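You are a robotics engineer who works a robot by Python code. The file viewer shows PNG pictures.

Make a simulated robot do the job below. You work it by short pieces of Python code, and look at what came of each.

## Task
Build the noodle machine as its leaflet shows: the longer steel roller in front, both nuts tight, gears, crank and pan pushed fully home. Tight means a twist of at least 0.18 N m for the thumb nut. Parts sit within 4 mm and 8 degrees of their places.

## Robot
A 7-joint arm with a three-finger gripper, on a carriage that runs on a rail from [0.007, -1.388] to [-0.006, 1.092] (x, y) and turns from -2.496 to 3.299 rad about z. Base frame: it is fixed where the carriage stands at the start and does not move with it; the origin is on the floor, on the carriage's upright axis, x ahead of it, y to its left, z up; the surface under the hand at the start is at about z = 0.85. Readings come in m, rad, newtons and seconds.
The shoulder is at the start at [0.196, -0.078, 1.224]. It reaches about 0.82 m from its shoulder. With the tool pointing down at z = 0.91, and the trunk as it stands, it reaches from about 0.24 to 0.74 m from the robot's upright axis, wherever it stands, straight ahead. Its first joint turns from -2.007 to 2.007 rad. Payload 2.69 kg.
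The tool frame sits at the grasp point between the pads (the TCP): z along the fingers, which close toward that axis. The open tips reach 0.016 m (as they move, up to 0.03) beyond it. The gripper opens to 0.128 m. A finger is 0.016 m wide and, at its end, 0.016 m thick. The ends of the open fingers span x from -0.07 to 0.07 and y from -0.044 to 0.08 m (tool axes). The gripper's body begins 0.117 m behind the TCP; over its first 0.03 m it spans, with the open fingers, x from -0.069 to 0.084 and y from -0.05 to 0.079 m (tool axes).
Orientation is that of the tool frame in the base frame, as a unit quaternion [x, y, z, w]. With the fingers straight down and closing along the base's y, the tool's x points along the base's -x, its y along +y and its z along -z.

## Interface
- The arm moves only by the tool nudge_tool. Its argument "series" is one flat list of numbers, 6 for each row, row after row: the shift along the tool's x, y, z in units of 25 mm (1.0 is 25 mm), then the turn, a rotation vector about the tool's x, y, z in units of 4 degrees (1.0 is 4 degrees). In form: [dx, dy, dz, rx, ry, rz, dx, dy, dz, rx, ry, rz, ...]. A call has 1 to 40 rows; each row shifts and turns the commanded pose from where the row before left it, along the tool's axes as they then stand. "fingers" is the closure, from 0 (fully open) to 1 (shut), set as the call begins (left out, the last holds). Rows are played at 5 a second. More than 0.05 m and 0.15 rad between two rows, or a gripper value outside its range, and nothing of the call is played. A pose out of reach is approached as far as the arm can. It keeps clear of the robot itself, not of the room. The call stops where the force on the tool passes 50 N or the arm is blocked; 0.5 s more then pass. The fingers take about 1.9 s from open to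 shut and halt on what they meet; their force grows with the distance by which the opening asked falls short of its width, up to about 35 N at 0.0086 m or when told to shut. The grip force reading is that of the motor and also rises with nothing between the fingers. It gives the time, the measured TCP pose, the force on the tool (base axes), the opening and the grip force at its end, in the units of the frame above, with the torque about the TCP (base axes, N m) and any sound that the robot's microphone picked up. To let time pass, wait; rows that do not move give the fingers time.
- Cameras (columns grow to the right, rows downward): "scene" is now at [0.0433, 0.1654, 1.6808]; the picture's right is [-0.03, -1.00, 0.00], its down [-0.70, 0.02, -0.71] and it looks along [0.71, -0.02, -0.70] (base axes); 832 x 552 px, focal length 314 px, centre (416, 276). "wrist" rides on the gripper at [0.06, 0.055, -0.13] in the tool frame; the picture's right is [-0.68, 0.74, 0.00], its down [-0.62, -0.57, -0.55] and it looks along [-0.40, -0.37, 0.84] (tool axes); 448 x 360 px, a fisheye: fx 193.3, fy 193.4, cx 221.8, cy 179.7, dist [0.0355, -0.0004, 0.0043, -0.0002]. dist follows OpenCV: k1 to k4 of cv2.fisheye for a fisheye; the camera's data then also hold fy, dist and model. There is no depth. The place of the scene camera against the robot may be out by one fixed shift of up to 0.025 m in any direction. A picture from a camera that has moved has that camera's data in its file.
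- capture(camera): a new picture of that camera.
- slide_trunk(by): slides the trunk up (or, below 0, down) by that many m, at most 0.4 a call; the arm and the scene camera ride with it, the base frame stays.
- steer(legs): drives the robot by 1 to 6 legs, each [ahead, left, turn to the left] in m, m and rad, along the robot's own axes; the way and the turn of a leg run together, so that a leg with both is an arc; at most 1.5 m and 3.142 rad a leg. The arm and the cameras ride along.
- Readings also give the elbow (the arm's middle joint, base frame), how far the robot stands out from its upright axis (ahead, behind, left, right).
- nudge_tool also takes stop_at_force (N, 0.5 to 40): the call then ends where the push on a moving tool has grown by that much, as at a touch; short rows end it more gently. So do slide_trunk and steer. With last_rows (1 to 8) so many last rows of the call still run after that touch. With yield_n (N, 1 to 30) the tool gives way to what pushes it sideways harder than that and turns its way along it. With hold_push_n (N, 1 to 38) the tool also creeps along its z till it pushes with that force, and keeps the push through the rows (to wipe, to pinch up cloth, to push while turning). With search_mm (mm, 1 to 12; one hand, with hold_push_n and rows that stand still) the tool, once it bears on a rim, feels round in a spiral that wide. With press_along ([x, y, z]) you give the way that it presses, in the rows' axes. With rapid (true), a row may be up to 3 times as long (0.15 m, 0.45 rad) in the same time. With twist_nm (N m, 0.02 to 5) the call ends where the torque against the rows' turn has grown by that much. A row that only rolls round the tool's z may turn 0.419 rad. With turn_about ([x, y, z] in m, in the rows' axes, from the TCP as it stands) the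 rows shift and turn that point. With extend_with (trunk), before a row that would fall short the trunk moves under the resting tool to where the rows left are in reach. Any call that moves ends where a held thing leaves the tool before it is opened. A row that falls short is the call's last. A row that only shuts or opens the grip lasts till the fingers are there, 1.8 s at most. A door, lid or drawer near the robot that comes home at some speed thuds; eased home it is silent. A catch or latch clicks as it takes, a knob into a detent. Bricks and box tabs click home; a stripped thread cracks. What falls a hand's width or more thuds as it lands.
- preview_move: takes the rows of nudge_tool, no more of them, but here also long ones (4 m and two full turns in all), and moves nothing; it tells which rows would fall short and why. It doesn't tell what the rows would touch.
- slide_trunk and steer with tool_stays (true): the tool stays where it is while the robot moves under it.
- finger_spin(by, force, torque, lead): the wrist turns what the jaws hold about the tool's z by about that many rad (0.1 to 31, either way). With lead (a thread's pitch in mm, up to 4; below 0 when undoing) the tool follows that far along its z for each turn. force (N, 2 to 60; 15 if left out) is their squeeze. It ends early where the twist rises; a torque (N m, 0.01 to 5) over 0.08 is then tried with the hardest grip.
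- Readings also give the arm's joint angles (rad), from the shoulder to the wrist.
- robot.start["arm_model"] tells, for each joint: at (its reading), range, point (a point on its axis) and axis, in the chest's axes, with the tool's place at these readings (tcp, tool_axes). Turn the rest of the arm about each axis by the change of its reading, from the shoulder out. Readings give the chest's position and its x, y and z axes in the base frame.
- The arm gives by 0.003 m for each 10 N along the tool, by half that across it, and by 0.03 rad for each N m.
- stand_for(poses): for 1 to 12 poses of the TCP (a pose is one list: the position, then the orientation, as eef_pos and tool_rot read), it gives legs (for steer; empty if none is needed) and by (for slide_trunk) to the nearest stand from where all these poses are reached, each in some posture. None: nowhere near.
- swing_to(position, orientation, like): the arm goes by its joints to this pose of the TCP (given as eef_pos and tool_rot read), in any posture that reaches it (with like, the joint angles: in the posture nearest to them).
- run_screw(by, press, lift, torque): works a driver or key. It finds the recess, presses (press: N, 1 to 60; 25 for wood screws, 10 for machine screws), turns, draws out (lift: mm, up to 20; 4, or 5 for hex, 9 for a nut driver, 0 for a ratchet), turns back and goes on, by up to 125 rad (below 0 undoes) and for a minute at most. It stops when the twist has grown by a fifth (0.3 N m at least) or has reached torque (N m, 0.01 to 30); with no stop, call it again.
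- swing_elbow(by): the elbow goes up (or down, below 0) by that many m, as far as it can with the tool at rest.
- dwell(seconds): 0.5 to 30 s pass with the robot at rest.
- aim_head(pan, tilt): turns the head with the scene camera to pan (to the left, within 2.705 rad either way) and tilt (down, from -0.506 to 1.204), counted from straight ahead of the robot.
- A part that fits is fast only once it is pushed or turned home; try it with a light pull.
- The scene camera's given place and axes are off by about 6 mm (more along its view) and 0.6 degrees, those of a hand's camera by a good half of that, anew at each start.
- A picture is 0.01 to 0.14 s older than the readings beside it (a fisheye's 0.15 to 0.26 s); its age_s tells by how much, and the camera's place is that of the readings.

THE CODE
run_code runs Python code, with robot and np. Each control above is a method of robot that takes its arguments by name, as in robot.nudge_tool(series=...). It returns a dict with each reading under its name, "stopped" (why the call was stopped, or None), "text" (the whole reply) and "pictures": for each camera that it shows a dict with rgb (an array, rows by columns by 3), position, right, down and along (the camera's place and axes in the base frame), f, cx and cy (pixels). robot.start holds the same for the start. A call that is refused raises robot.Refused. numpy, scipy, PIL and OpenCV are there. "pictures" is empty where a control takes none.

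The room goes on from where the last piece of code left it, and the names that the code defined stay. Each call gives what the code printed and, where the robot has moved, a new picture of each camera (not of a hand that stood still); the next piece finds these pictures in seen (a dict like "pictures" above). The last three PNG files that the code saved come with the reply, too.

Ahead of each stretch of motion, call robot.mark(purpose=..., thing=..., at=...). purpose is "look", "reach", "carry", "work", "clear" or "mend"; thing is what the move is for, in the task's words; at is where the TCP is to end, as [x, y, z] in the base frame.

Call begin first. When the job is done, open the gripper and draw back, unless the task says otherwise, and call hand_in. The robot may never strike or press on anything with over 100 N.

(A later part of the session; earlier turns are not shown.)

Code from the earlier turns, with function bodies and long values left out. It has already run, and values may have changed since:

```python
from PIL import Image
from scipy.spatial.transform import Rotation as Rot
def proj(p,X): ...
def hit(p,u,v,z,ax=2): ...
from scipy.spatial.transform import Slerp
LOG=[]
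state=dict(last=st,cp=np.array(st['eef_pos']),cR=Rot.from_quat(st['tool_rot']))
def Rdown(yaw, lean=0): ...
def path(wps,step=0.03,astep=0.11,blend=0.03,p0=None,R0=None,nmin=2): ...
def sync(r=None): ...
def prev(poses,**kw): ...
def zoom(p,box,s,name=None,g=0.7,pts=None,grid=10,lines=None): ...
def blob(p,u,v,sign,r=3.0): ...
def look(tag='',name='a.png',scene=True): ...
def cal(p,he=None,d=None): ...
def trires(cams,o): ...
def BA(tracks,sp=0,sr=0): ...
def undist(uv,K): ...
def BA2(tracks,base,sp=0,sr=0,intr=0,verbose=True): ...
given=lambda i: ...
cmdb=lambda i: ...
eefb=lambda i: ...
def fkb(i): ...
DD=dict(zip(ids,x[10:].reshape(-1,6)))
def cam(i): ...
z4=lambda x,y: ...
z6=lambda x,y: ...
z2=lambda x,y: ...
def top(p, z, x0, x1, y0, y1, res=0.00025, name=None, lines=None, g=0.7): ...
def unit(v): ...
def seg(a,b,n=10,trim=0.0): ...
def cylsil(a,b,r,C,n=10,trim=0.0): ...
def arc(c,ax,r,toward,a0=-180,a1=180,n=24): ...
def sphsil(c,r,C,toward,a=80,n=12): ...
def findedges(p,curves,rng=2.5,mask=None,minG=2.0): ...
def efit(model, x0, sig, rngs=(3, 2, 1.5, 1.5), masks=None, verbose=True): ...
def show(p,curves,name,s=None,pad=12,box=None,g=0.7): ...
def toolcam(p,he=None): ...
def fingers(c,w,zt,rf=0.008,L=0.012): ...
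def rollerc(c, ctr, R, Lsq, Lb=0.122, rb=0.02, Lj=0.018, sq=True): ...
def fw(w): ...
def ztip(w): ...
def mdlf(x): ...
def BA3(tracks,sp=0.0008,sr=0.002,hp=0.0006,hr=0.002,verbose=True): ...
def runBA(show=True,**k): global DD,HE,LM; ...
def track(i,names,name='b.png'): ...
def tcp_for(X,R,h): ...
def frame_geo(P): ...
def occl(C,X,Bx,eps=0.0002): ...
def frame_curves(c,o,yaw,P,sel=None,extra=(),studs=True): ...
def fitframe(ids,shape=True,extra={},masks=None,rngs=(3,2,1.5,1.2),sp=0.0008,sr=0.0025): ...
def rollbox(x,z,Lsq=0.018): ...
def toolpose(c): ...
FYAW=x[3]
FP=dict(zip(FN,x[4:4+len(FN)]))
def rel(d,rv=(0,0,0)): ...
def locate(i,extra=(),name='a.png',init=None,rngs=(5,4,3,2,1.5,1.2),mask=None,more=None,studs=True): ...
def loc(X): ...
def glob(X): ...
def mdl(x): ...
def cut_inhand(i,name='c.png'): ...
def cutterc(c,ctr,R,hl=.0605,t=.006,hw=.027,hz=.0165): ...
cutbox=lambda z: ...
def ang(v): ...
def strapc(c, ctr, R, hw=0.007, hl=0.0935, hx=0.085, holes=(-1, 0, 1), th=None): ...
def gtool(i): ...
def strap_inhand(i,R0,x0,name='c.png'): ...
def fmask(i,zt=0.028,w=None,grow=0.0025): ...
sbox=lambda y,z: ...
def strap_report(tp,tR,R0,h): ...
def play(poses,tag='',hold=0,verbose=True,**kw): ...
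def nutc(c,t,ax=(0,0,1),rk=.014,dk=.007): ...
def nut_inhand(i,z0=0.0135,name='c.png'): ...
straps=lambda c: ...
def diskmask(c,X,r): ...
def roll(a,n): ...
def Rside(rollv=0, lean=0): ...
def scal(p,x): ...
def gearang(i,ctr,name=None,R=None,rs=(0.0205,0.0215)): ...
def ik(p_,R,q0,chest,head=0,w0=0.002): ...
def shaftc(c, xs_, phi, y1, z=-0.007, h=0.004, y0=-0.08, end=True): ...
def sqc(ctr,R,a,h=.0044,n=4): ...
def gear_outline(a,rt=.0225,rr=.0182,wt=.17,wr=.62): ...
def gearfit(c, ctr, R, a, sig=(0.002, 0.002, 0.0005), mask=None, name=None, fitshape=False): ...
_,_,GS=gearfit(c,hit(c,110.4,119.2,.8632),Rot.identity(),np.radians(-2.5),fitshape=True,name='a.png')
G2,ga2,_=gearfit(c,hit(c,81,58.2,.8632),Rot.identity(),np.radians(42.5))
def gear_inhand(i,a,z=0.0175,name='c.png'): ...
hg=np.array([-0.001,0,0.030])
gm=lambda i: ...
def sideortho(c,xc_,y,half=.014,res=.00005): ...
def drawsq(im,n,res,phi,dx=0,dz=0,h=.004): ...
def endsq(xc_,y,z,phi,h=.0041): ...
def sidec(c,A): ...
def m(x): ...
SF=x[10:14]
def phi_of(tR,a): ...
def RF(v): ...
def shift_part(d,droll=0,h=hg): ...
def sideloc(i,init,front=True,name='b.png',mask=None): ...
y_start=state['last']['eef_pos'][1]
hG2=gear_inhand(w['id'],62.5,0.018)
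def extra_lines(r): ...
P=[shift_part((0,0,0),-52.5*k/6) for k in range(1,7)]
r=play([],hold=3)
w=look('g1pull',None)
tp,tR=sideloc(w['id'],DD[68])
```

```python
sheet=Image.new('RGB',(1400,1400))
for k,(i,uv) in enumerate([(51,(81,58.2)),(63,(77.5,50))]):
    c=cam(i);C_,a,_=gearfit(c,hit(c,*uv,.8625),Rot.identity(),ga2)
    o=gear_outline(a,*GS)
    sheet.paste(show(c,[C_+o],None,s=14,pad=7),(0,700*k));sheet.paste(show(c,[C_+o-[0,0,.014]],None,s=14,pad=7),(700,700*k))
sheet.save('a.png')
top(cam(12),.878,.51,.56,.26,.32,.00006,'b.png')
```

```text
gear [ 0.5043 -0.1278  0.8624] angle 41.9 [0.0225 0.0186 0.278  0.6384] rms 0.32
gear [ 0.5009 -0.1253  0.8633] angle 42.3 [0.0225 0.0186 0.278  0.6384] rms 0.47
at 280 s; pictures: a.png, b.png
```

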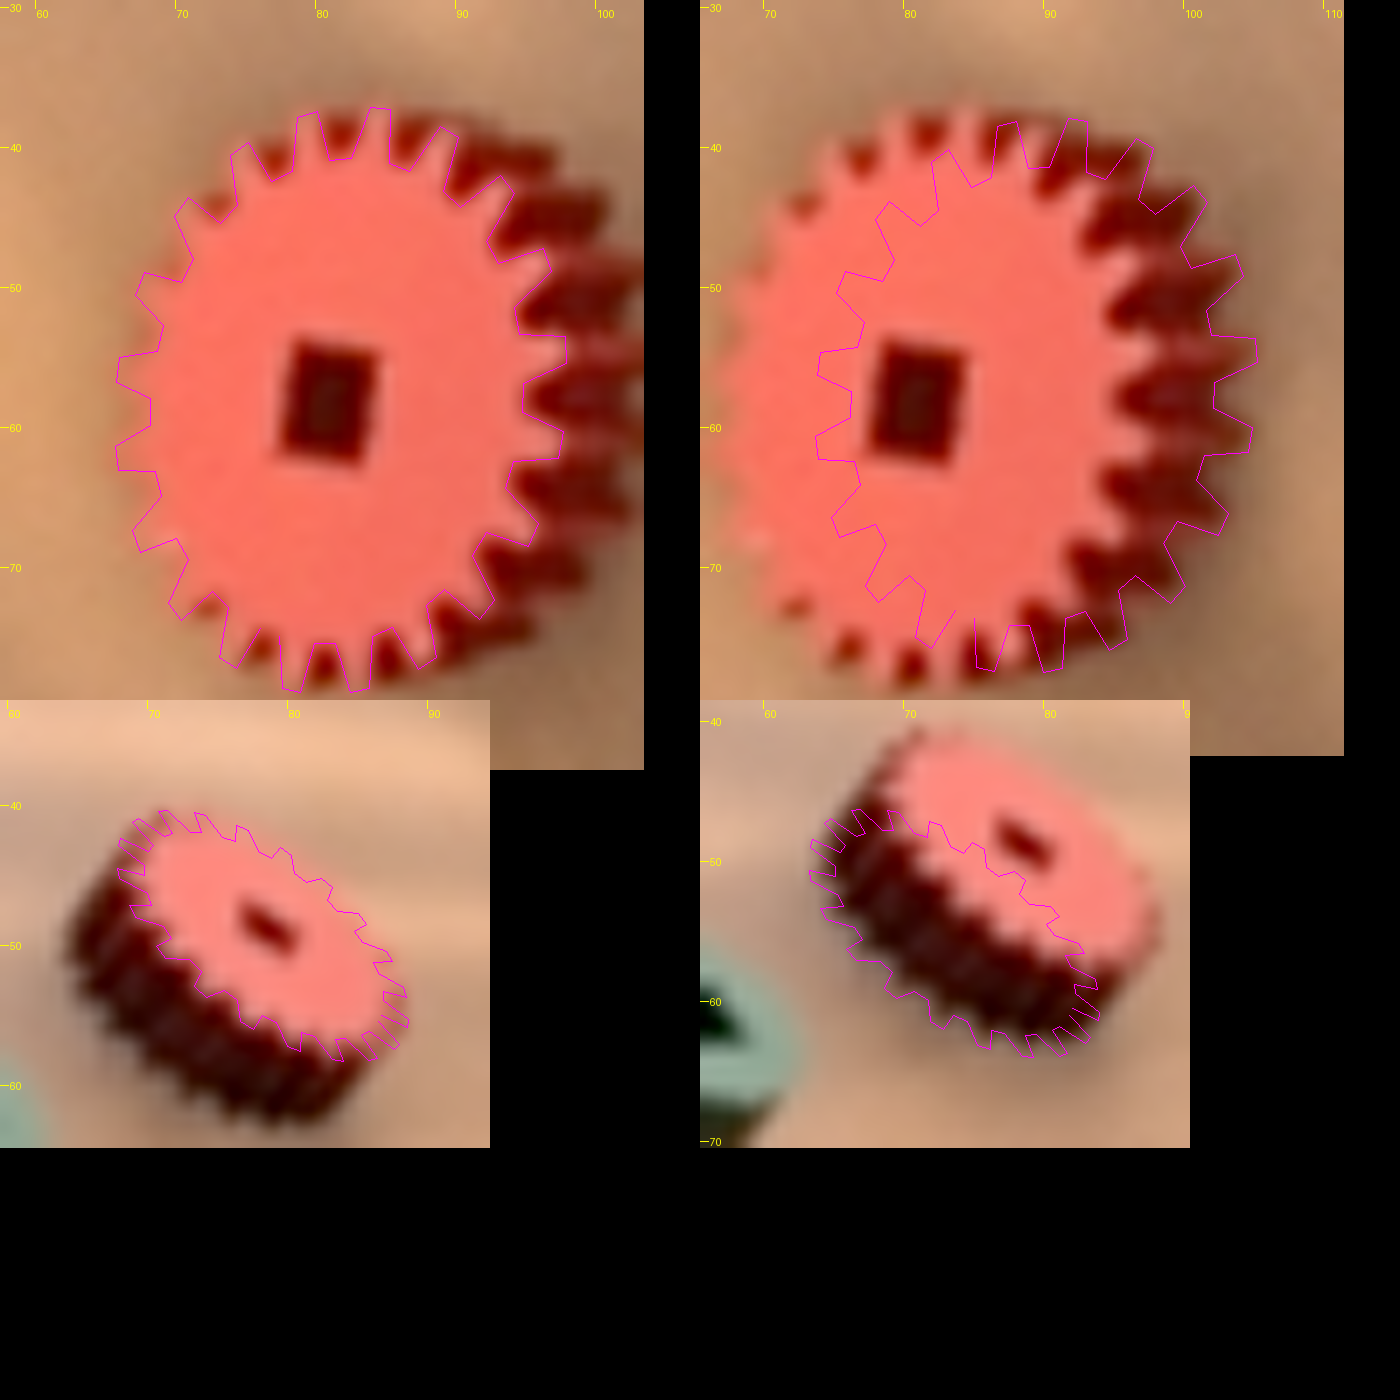

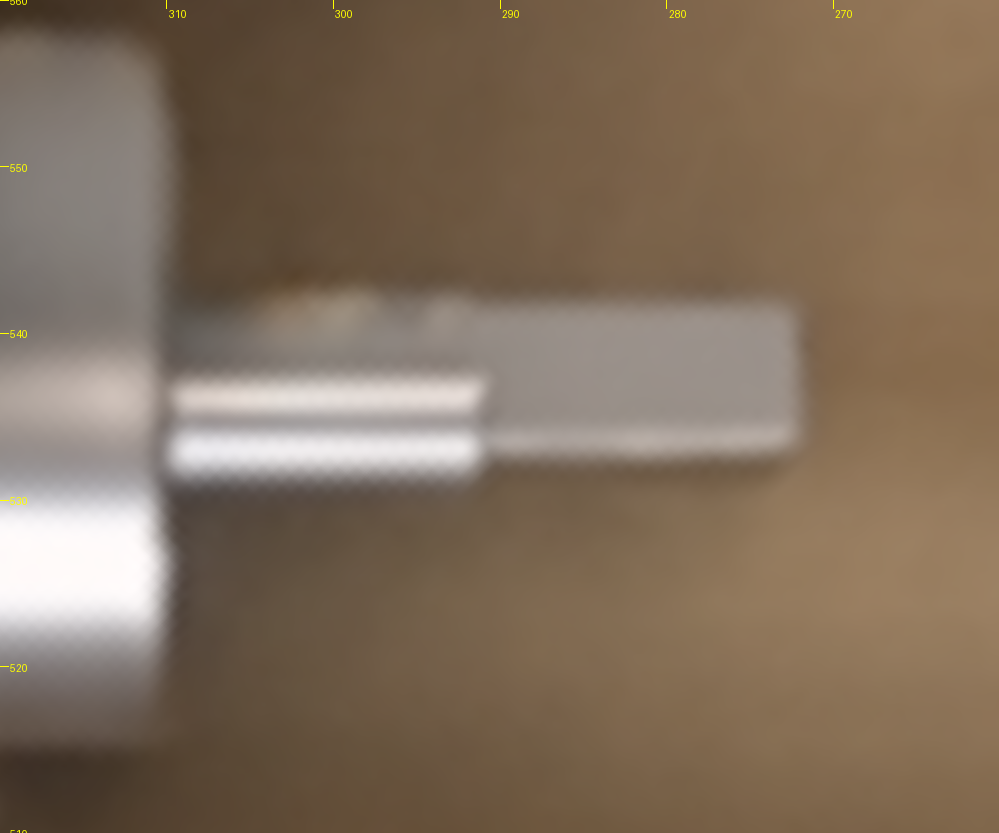

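```python
home=shift_part((0,.0085,0))
r=play([shift_part((0,d,0)) for d in(.004,.008,.012,.016,.020,.024)],'g1push2',stop_at_force=26);extra_lines(r)
r=play(path([home],step=.008),hold=1);extra_lines(r)
robot.mark(purpose='clear',thing='first gear',at=(state['cp']-[0,.05,0]).tolist())
r=play([],hold=1,fingers=fw(0.054))
w=look('g1rel',None,False);zoom(w,(180,115,265,200),13,'c.png',g=.5)
# second gear: square at 33 deg on the shaft, hand roll 38 -> square at tool angle 85
yaw2=85+42.1-90;Rg=Rdown(yaw2);g2=np.array([0.5025,-0.1295,0.8815]);print(yaw2)
sl=Slerp([0,1],Rot.concatenate([state['cR'],Rg]))
P=path([rel((-0.001,-0.06,0)),((0.60,-0.30,1.02),sl(0.2)),((0.51,-0.22,0.985),sl(0.7)),(g2+[-0.002,0,0.055],Rg),(g2+[0,0,0.028],Rg)],blend=0.02)
pr=prev(P);print(len(P))
```

```text
stop: None | t 281.9 pos [0.7469, -0.2271, 0.9986] q [-0.334, 0.622, 0.615, 0.35] F [-6.3, -20.1, -1.8] T [-0.11, -0.03, 0.28] w 0.0392 gf 34.1 J [0.225, -0.318, 1.464, 0.283, 1.049, 1.752, -1.728] | cmd [ 0.7444 -0.2108  1.0002] | log 72
   + []
stop: None | t 283.0 pos [0.7454, -0.2278, 0.999] q [-0.336, 0.621, 0.616, 0.349] F [0.9, -2.3, -0.4] T [0.01, 0.01, 0.02] w 0.0392 gf 34.4 J [0.234, -0.321, 1.464, 0.281, 1.044, 1.765, -1.731] | cmd [ 0.7445 -0.2263  1.0002] | log 72
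   + []
stop: None | t 283.8 pos [0.7435, -0.2262, 0.9991] q [-0.336, 0.622, 0.615, 0.349] F [-0.7, -0.6, -0.1] T [-0.01, -0.01, 0.01] w 0.0543 gf 0.0 J [0.246, -0.34, 1.463, 0.283, 1.049, 1.758, -1.73] | cmd [ 0.7445 -0.2263  1.0002] | log 72
wrist pic 72
37.099999999999994
every row is in reach
22
at 284 s; pictures: scene, wrist, c.png
```

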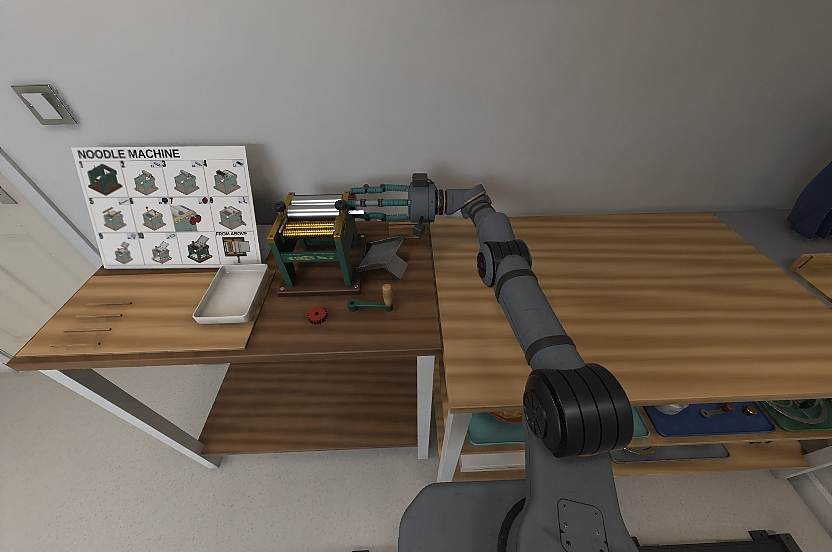

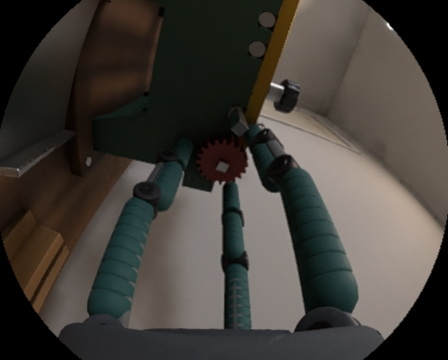

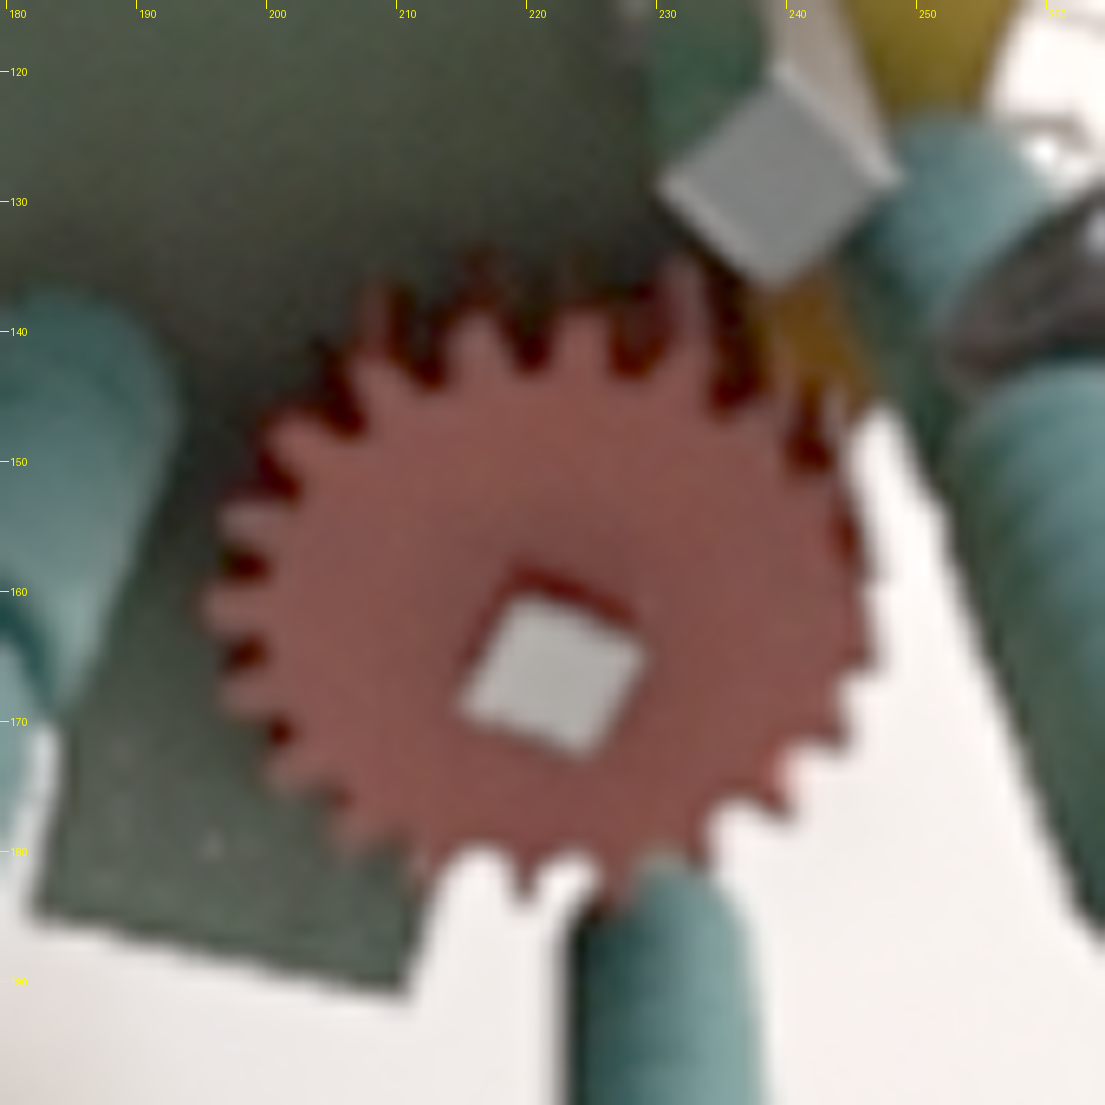

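```python
Rg=Rdown(16.6);sl=Slerp([0,1],Rot.concatenate([state['cR'],Rg]))
P=path([rel((-0.001,-0.065,0)),((0.60,-0.305,1.025),sl(0.2)),((0.51,-0.22,0.99),sl(0.7)),(g2+[-0.002,0,0.06],Rg),(g2+[0,0,0.028],Rg)],blend=0.018)
pr=prev(P);assert 'every row' in pr['text']
robot.mark(purpose='reach',thing='second gear',at=g2.tolist())
r=play(P,'g2a',hold=2);w=look('g2a',None)
c=cam(w['id']);u=blob(w,*proj(c,[0.5025,-0.1285,.8625]),-1,6);G2,ga2,_=gearfit(c,hit(c,*u,.862),Rot.identity(),np.radians(42),sig=(.002,.002,.002),name='b.png',mask=fmask(w['id'],.029,grow=.001))
tp,tR=gtool(w['id']);print('gear rel',G2-tp,tp-state['cp'],(tR*state['cR'].inv()).as_rotvec())
```

```text
every row is in reach
stop: None | t 288.9 pos [0.5019, -0.1308, 0.9086] q [-0.147, 0.989, 0.0, 0.001] F [-0.6, 0.4, 0.3] T [0.02, -0.02, 0.01] w 0.0543 gf 0.1 J [-0.045, -0.888, 0.834, 0.831, -0.552, 1.775, 0.086] | cmd [ 0.5025 -0.1295  0.9095] | log 73
wrist pic 73
gear [ 0.5027 -0.1283  0.8604] angle 42.1 [0.0225 0.0186 0.278  0.6384] rms 0.36
gear rel [ 0.0024  0.0023 -0.0478] [-0.0022 -0.0011 -0.0013] [ 0.0021 -0.0022  0.0071]
at 289 s; pictures: scene, wrist, b.png
```

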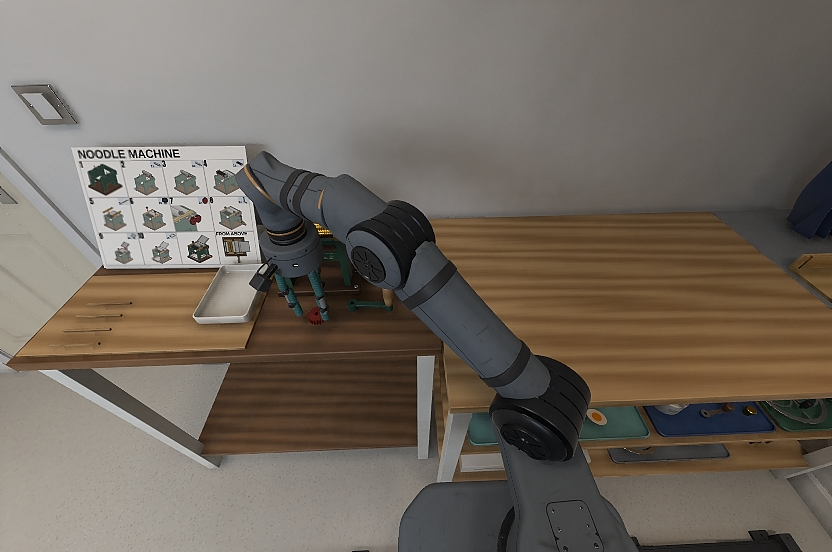

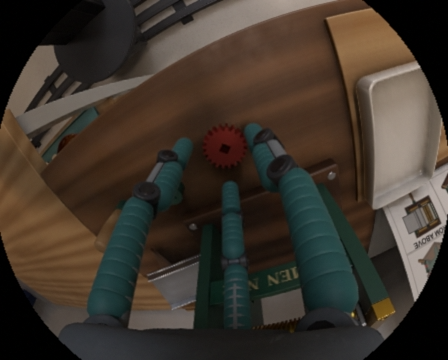

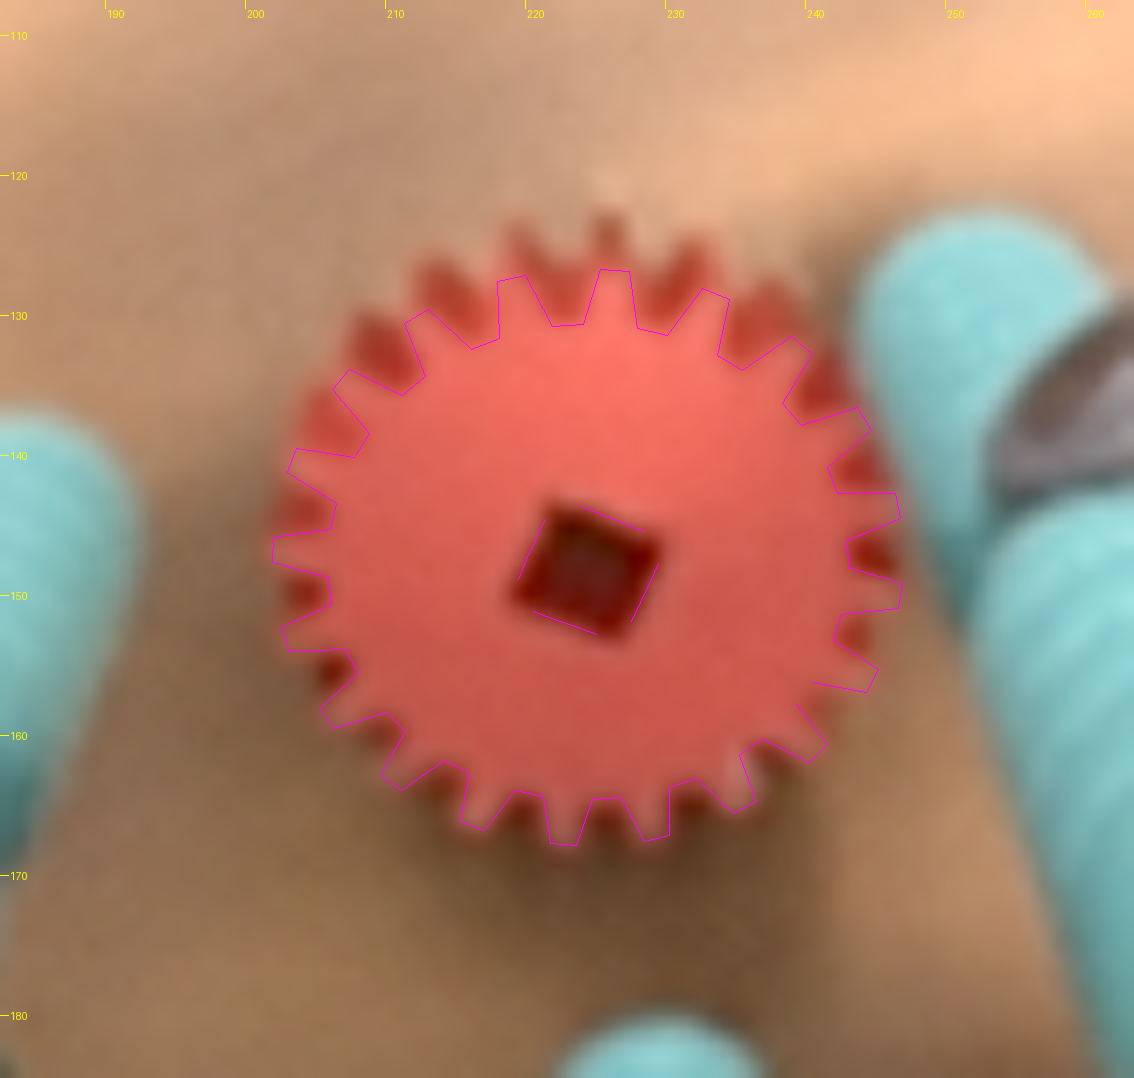

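```python
r=play(path([rel((0.0018,0.0023,-0.01)),rel((0.0018,0.0023,-0.028))],step=0.006),'g2b',stop_at_force=5);assert not r['stopped']
r=play([],hold=1,fingers=fw(0.027));assert .038<r['gripper_width']<.041
w=look('g2grip',None,False);hG=gear_inhand(w['id'],65,0.019)
hg=np.array([-0.0008,0,hG[0][2]+.014]);rho=32-np.degrees(hG[1])+90;Rs=Rside(rho,0);sl=Slerp([0,1],Rot.concatenate([state['cR'],Rs]))
so=tcp_for(glob((SF[0]+.001,-0.172,-0.016)),Rs,hg)
P=path([rel((-0.003,0,0.07)),((0.515,-0.23,1.0),sl(0.35)),((0.60,-0.32,1.035),sl(0.8)),(so+[-0.015,0,.025],Rs),(so,Rs)],blend=0.03)
pr=prev(P);assert 'every row' in pr['text']
robot.mark(purpose='carry',thing='second gear',at=tcp_for(glob((SF[0],-0.119,-0.007)),Rs,hg).tolist())
r=play(P,'g2st',hold=3);w=look('g2st',None)
tp,tR=sideloc(w['id'],DD[63],front=False);e=loc(tp+tR.apply(hg));print(e,np.degrees(phi_of(tR,hG[1])))
c=cam(w['id']);sheet=Image.new('RGB',(1120,560));im,n,res=sideortho(c,FP['s3'],-.115);sheet.paste(im,(0,0));drawsq(im,n,res,32);sheet.paste(im,(560,0));sheet.save('a.png')
hG=gear_inhand(w['id'],np.degrees(hG[1]),hG[0][2])
```

```text
stop: None | t 290.9 pos [0.5037, -0.1268, 0.8818] q [-0.147, 0.989, 0.001, 0.002] F [-0.2, 1.0, -0.9] T [-0.05, -0.01, -0.02] w 0.0543 gf 0.0 J [0.016, -0.962, 0.902, 0.813, -0.522, 1.709, 0.129] | cmd [ 0.5043 -0.1272  0.8815] | log 75
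stop: None | t 291.9 pos [0.5033, -0.1272, 0.882] q [-0.147, 0.989, 0.001, 0.001] F [-0.1, -0.3, 0.9] T [-0.03, 0.02, -0.03] w 0.0397 gf 34.5 J [0.016, -0.962, 0.902, 0.815, -0.522, 1.709, 0.129] | cmd [ 0.5043 -0.1272  0.8815] | log 75
wrist pic 75
gear [-0.001   0.      0.0177] angle 64.9 [0.0225 0.0186 0.278  0.6384] rms 0.45
every row is in reach
stop: None | t 297.2 pos [0.7039, -0.3213, 0.9901] q [0.338, 0.621, 0.621, -0.338] F [0.6, 0.6, -1.1] T [-0.02, 0.01, 0.0] w 0.039 gf 35.1 J [0.529, -0.518, 1.246, 0.81, 0.941, 1.927, -0.112] | cmd [ 0.7044 -0.3215  0.9917] | log 76
wrist pic 76
fit [-0.00194, -4e-05, 7e-05, 2e-05, 0.00057, 0.00109] sd [0.00051, 0.00077, 0.0005, 0.00181, 0.00147, 0.00178] med px 0.10 n 90
true-cmd [-0.001   0.0016 -0.002 ] [ 0.0014  0.0007 -0.0002]
[ 0.0263 -0.1704 -0.0179] 122.03814694116663
gear [-0.0001  0.0008  0.0152] angle 65.1 [0.0225 0.0186 0.278  0.6384] rms 0.61
at 297 s; pictures: scene, wrist, b.png, a.png, c.png
```

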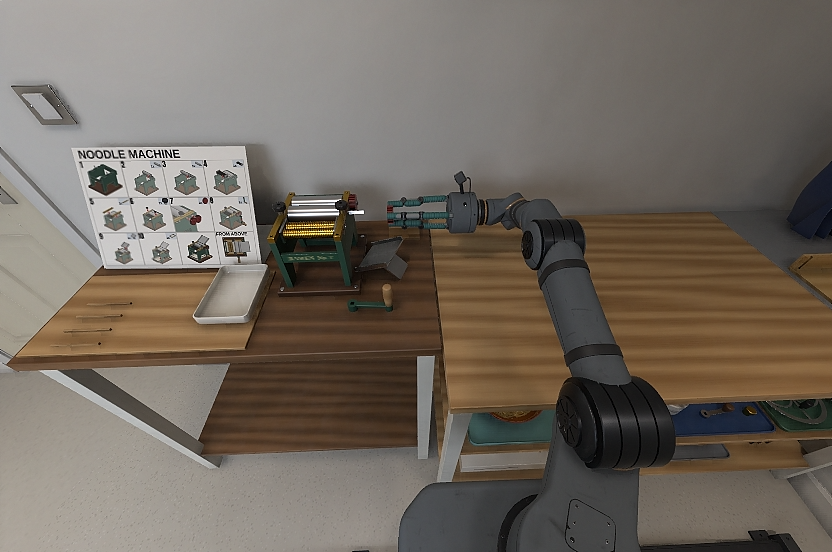

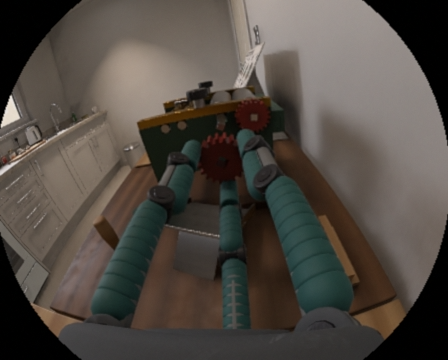

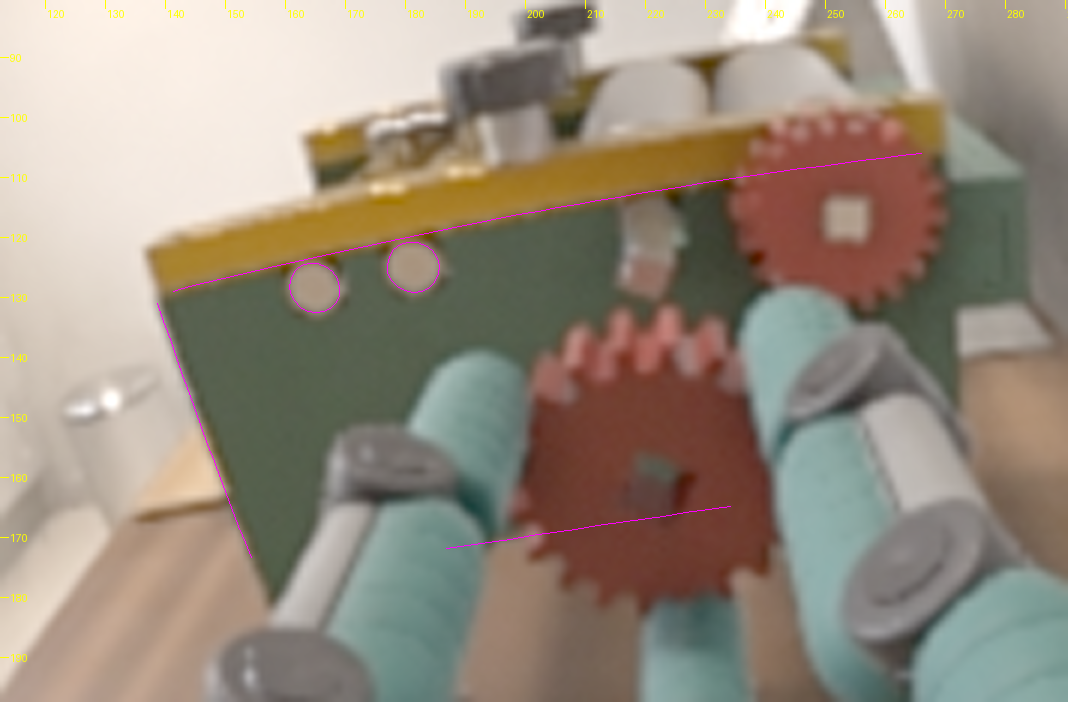

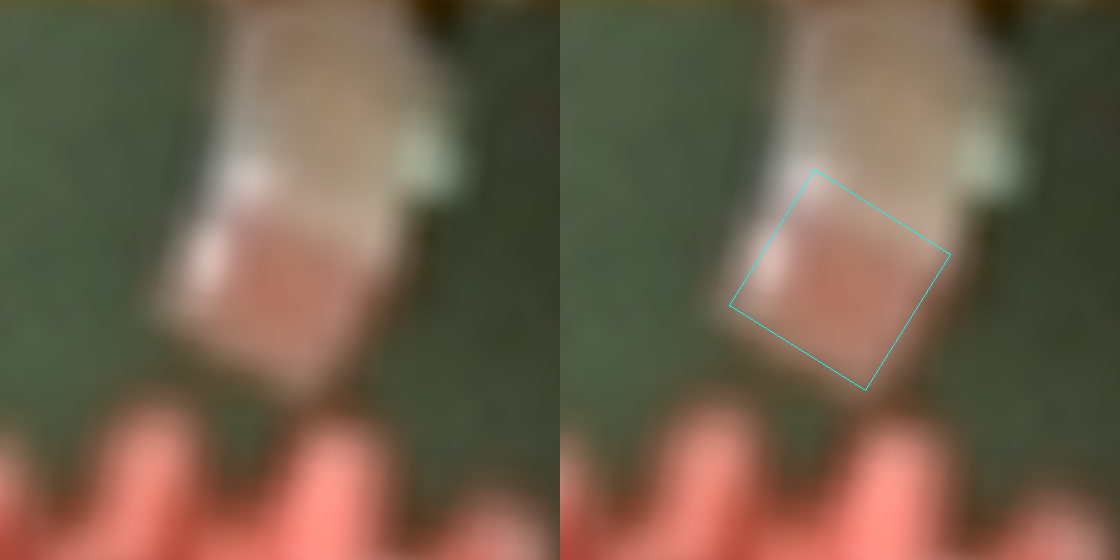

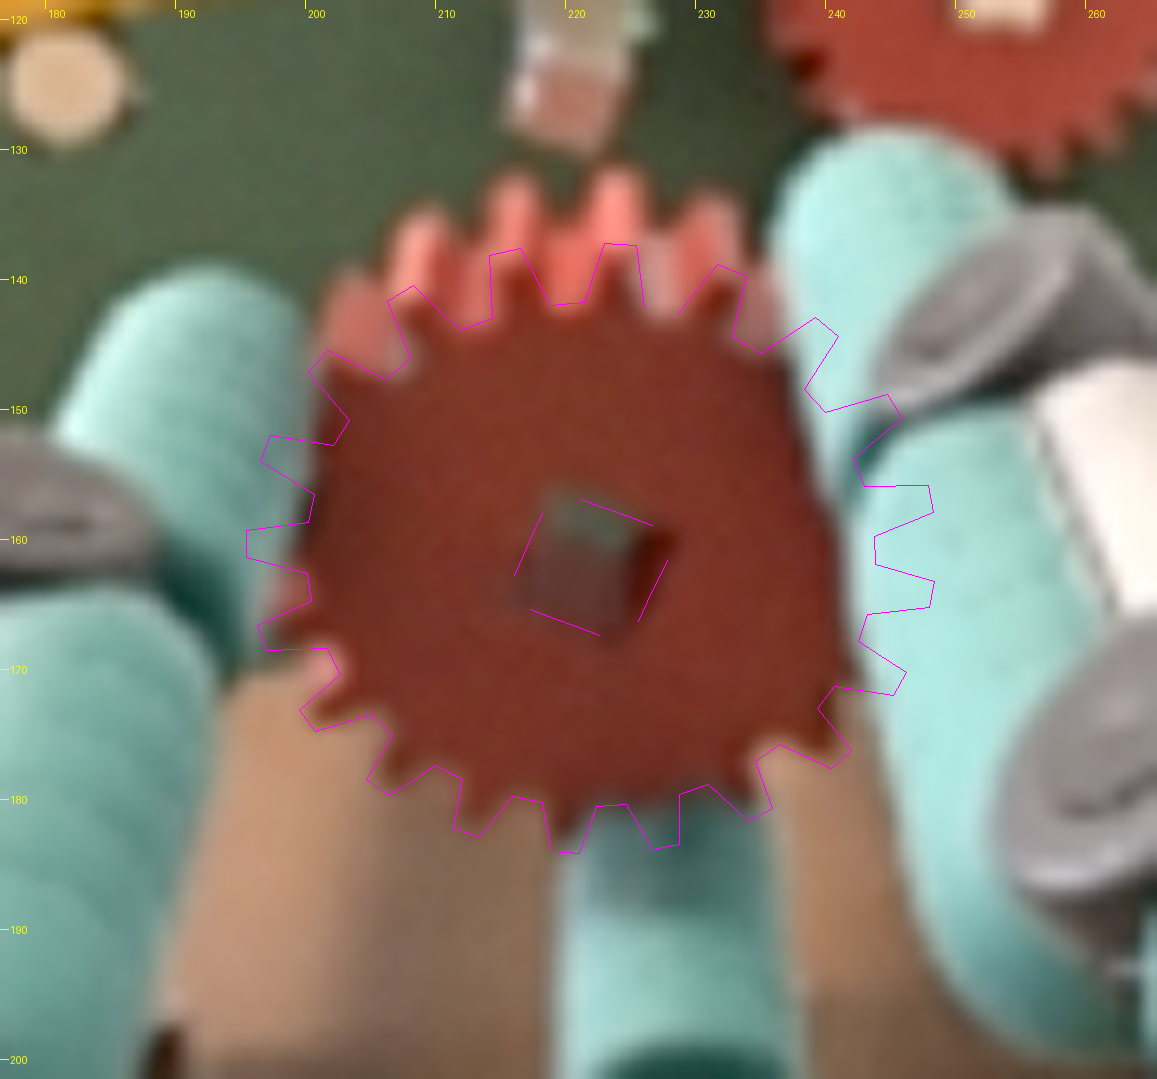

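```python
c=cam(76);RS0=Rot.from_euler('z',FYAW)*Rside(0,0)
x=efit(lambda x:[(c,endsq(x[0],-.0960,x[1],x[2]))],[.067,-.007,np.radians(5)],[.001,.001,.1],rngs=(2,1.5,1.2));SR=[x[0],-.096,x[1],x[2]];print(np.degrees(x[2]))
C_,aR,_=gearfit(c,glob((.067,-.091,-.007)),RS0,np.radians(5),sig=(.001,.001,.001),mask=gm(76)|diskmask(c,glob((.067,-.094,-.007)),.009));print(loc(C_))
_sidec=sidec
def sidec(c,A):
    o=_sidec(c,A);o[0]=glob(seg((-.094,-FP['wo'],0),(.015,-FP['wo'],0),30,.03));return o+endsq(*SR)
r=play(path([shift_part(np.array([.0258,-.1205,-.0072])-e,-2,hg)],step=0.015),'g2near',hold=3);w=look('g2near',None,False)
tp,tR=sideloc(w['id'],DD[76],front=False);e=loc(tp+tR.apply(hg));print(e,np.degrees(phi_of(tR,hG[1])))
```

```text
fit [0.06775, -0.00747, 0.12409] sd [0.00013, 0.00014, 0.04925] med px 0.07 n 24
7.109839299223529
gear [ 0.7446 -0.2103  0.9969] angle 0.8 [0.0225 0.0186 0.278  0.6384] rms 0.72
[ 0.0674 -0.0926 -0.0102]
stop: None | t 299.1 pos [0.7049, -0.2718, 1.0018] q [0.326, 0.629, 0.626, -0.327] F [0.3, -0.3, -1.0] T [-0.01, -0.01, 0.02] w 0.039 gf 34.8 J [0.497, -0.578, 1.218, 0.824, 1.031, 1.815, -0.08] | cmd [ 0.7036 -0.2717  1.0024] | log 78
wrist pic 78
fit [0.00066, -0.00101, -0.00052, -0.00104, -0.00086, -0.00026] sd [0.00048, 0.00067, 0.00043, 0.00182, 0.00163, 0.00177] med px 0.11 n 73
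true-cmd [-0.001   0.0015 -0.0017] [-0.0019 -0.0029  0.0016]
[ 0.0257 -0.1207 -0.007 ] 120.04430359321127
at 299 s; pictures: scene, wrist, b.png
```

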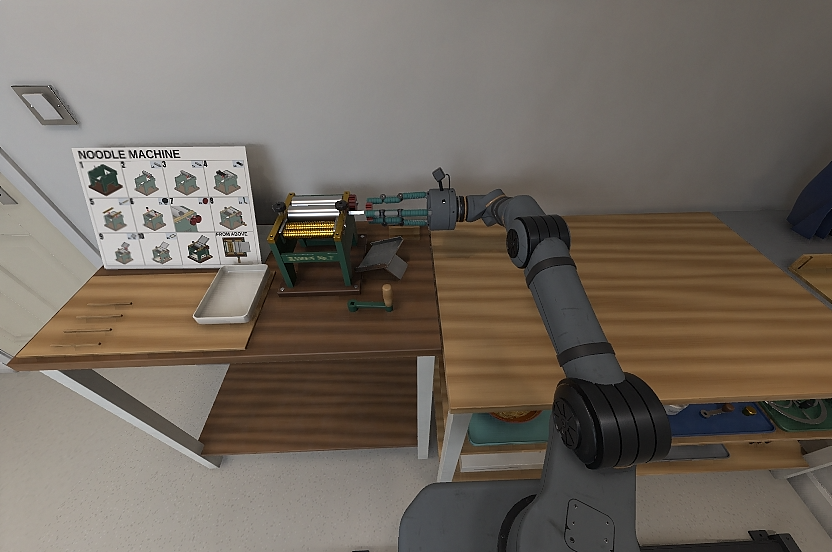

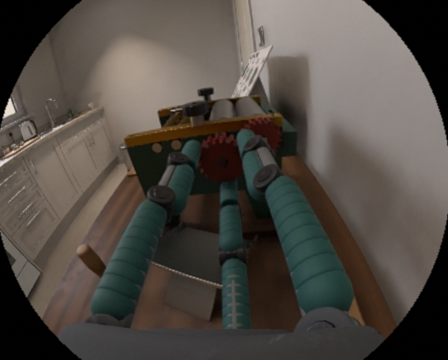

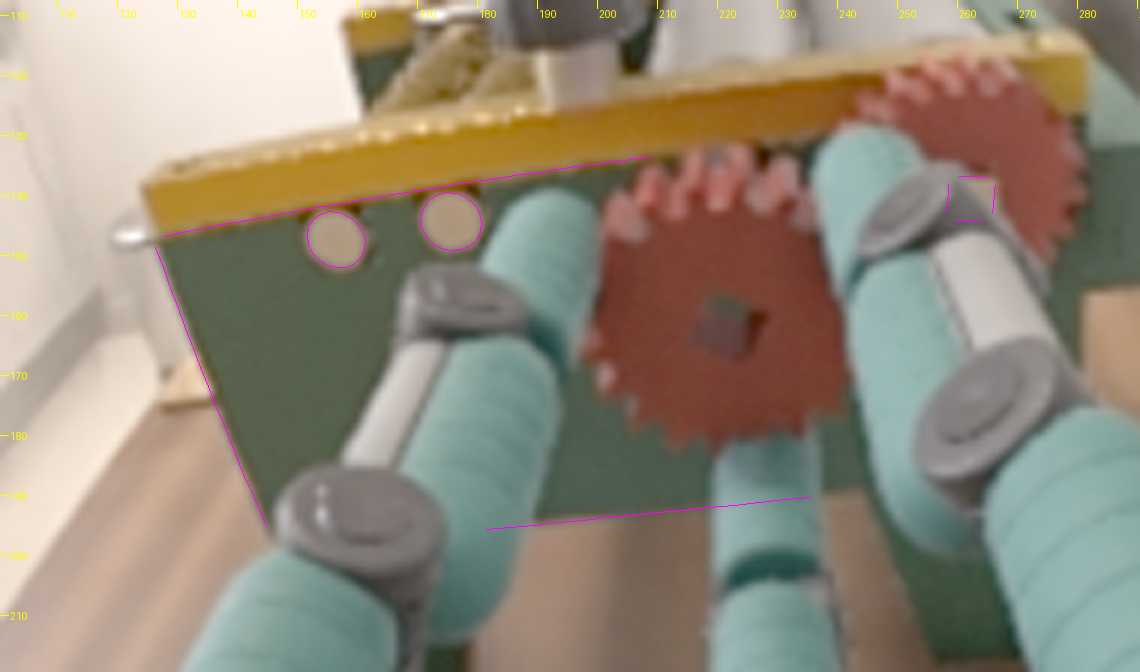

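```python
robot.mark(purpose='work',thing='second gear',at=(state['cp']+[0,0.044,0]).tolist())
y_start=state['last']['eef_pos'][1]
r=play(path([shift_part((0,.018,0),0,hg)],step=0.003),'g2in',stop_at_force=6);print('advanced',r['eef_pos'][1]-y_start)
assert not r['stopped'] and r['eef_pos'][1]-y_start>0.014
r=play([shift_part((0,.0012*k,0),-27.3*k/4,hg) for k in range(1,5)],'g2roll')
r=play(path([shift_part((0,.023,0),0,hg)],step=0.004),'g2in2',stop_at_force=8);print('advanced',r['eef_pos'][1]-y_start);extra_lines(r)
r=play([],hold=2);w=look('g2in',None);tp,tR=sideloc(w['id'],DD[78],front=False);print(loc(tp+tR.apply(hg)),np.degrees(phi_of(tR,hG[1])))
```

```text
stop: stopped in row 8: the force on the tool changed by as much as was asked; the commanded pose now lies on the row's line, as far along as the tool got | t 301.2 pos [0.7047, -0.2606, 0.9998] q [0.326, 0.63, 0.625, -0.326] F [-0.1, 0.4, -2.3] T [-0.09, -0.05, -0.04] w 0.039 gf 34.4 J [0.482, -0.578, 1.213, 0.834, 1.049, 1.794, -0.077] | cmd [ 0.7036 -0.2606  1.0024] | log 79
advanced 0.011199999999999988
Traceback (most recent call last):
  File "code74", line 5, in <module>
    assert not r['stopped'] and r['eef_pos'][1]-y_start>0.014
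           ^^^^^^^^^^^^^^^^^^^^^^^^^^^^^^^^^^^^^^^^^^^^^^^^^^
AssertionError
at 301 s; pictures: scene, wrist
```

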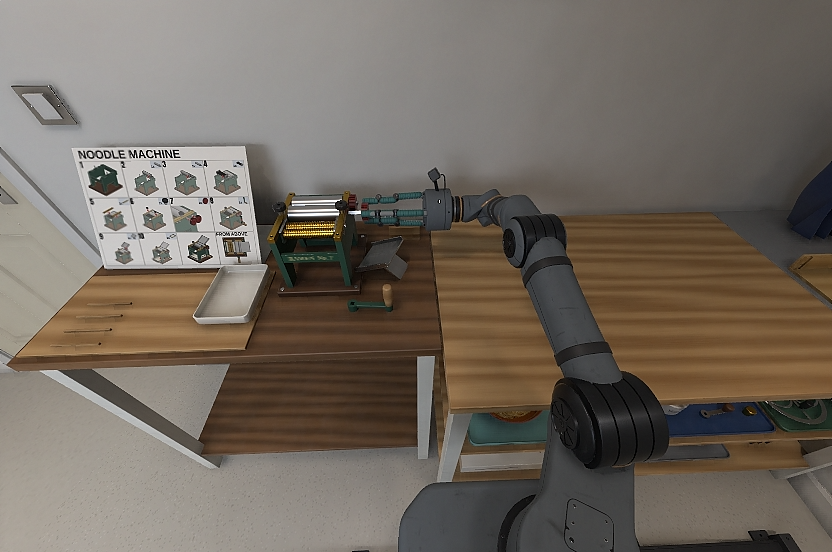

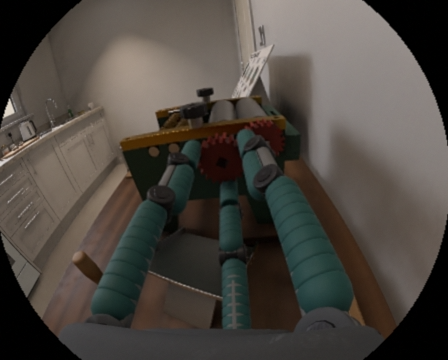

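```python
r=play([],hold=3);extra_lines(r)
w=look('g2stuck',None);tp,tR=sideloc(w['id'],DD[78],front=False);print(loc(tp+tR.apply(hg)),np.degrees(phi_of(tR,hG[1])))
sheet=Image.new('RGB',(1400,700))
for k,i in enumerate((78,w['id'])): sheet.paste(zoom(LOG[i],(204,143,239,178),20,g=.8),(700*k,0))
sheet.save('c.png');zoom(LOG[-1],(335,190,395,235),20,'a.png')
```

```text
stop: None | t 301.9 pos [0.7047, -0.2606, 0.9999] q [0.326, 0.63, 0.624, -0.327] F [0.7, 1.0, -2.6] T [-0.06, -0.01, -0.02] w 0.039 gf 35.0 J [0.482, -0.578, 1.213, 0.833, 1.047, 1.794, -0.077] | cmd [ 0.7036 -0.2606  1.0024] | log 79
   + ['mean force: [0.17, 0.38, -2.97]']
wrist pic 79
fit [0.0005, 0.00037, 0.00153, 0.0004, 0.00039, -0.00076] sd [0.00047, 0.00065, 0.00043, 0.00182, 0.00169, 0.00177] med px 0.12 n 63
true-cmd [-0.0007  0.001  -0.0019] [-0.0039 -0.0028  0.0025]
[ 0.026  -0.1101 -0.0073] 120.04628480504687
at 302 s; pictures: scene, wrist, b.png, c.png, a.png
```

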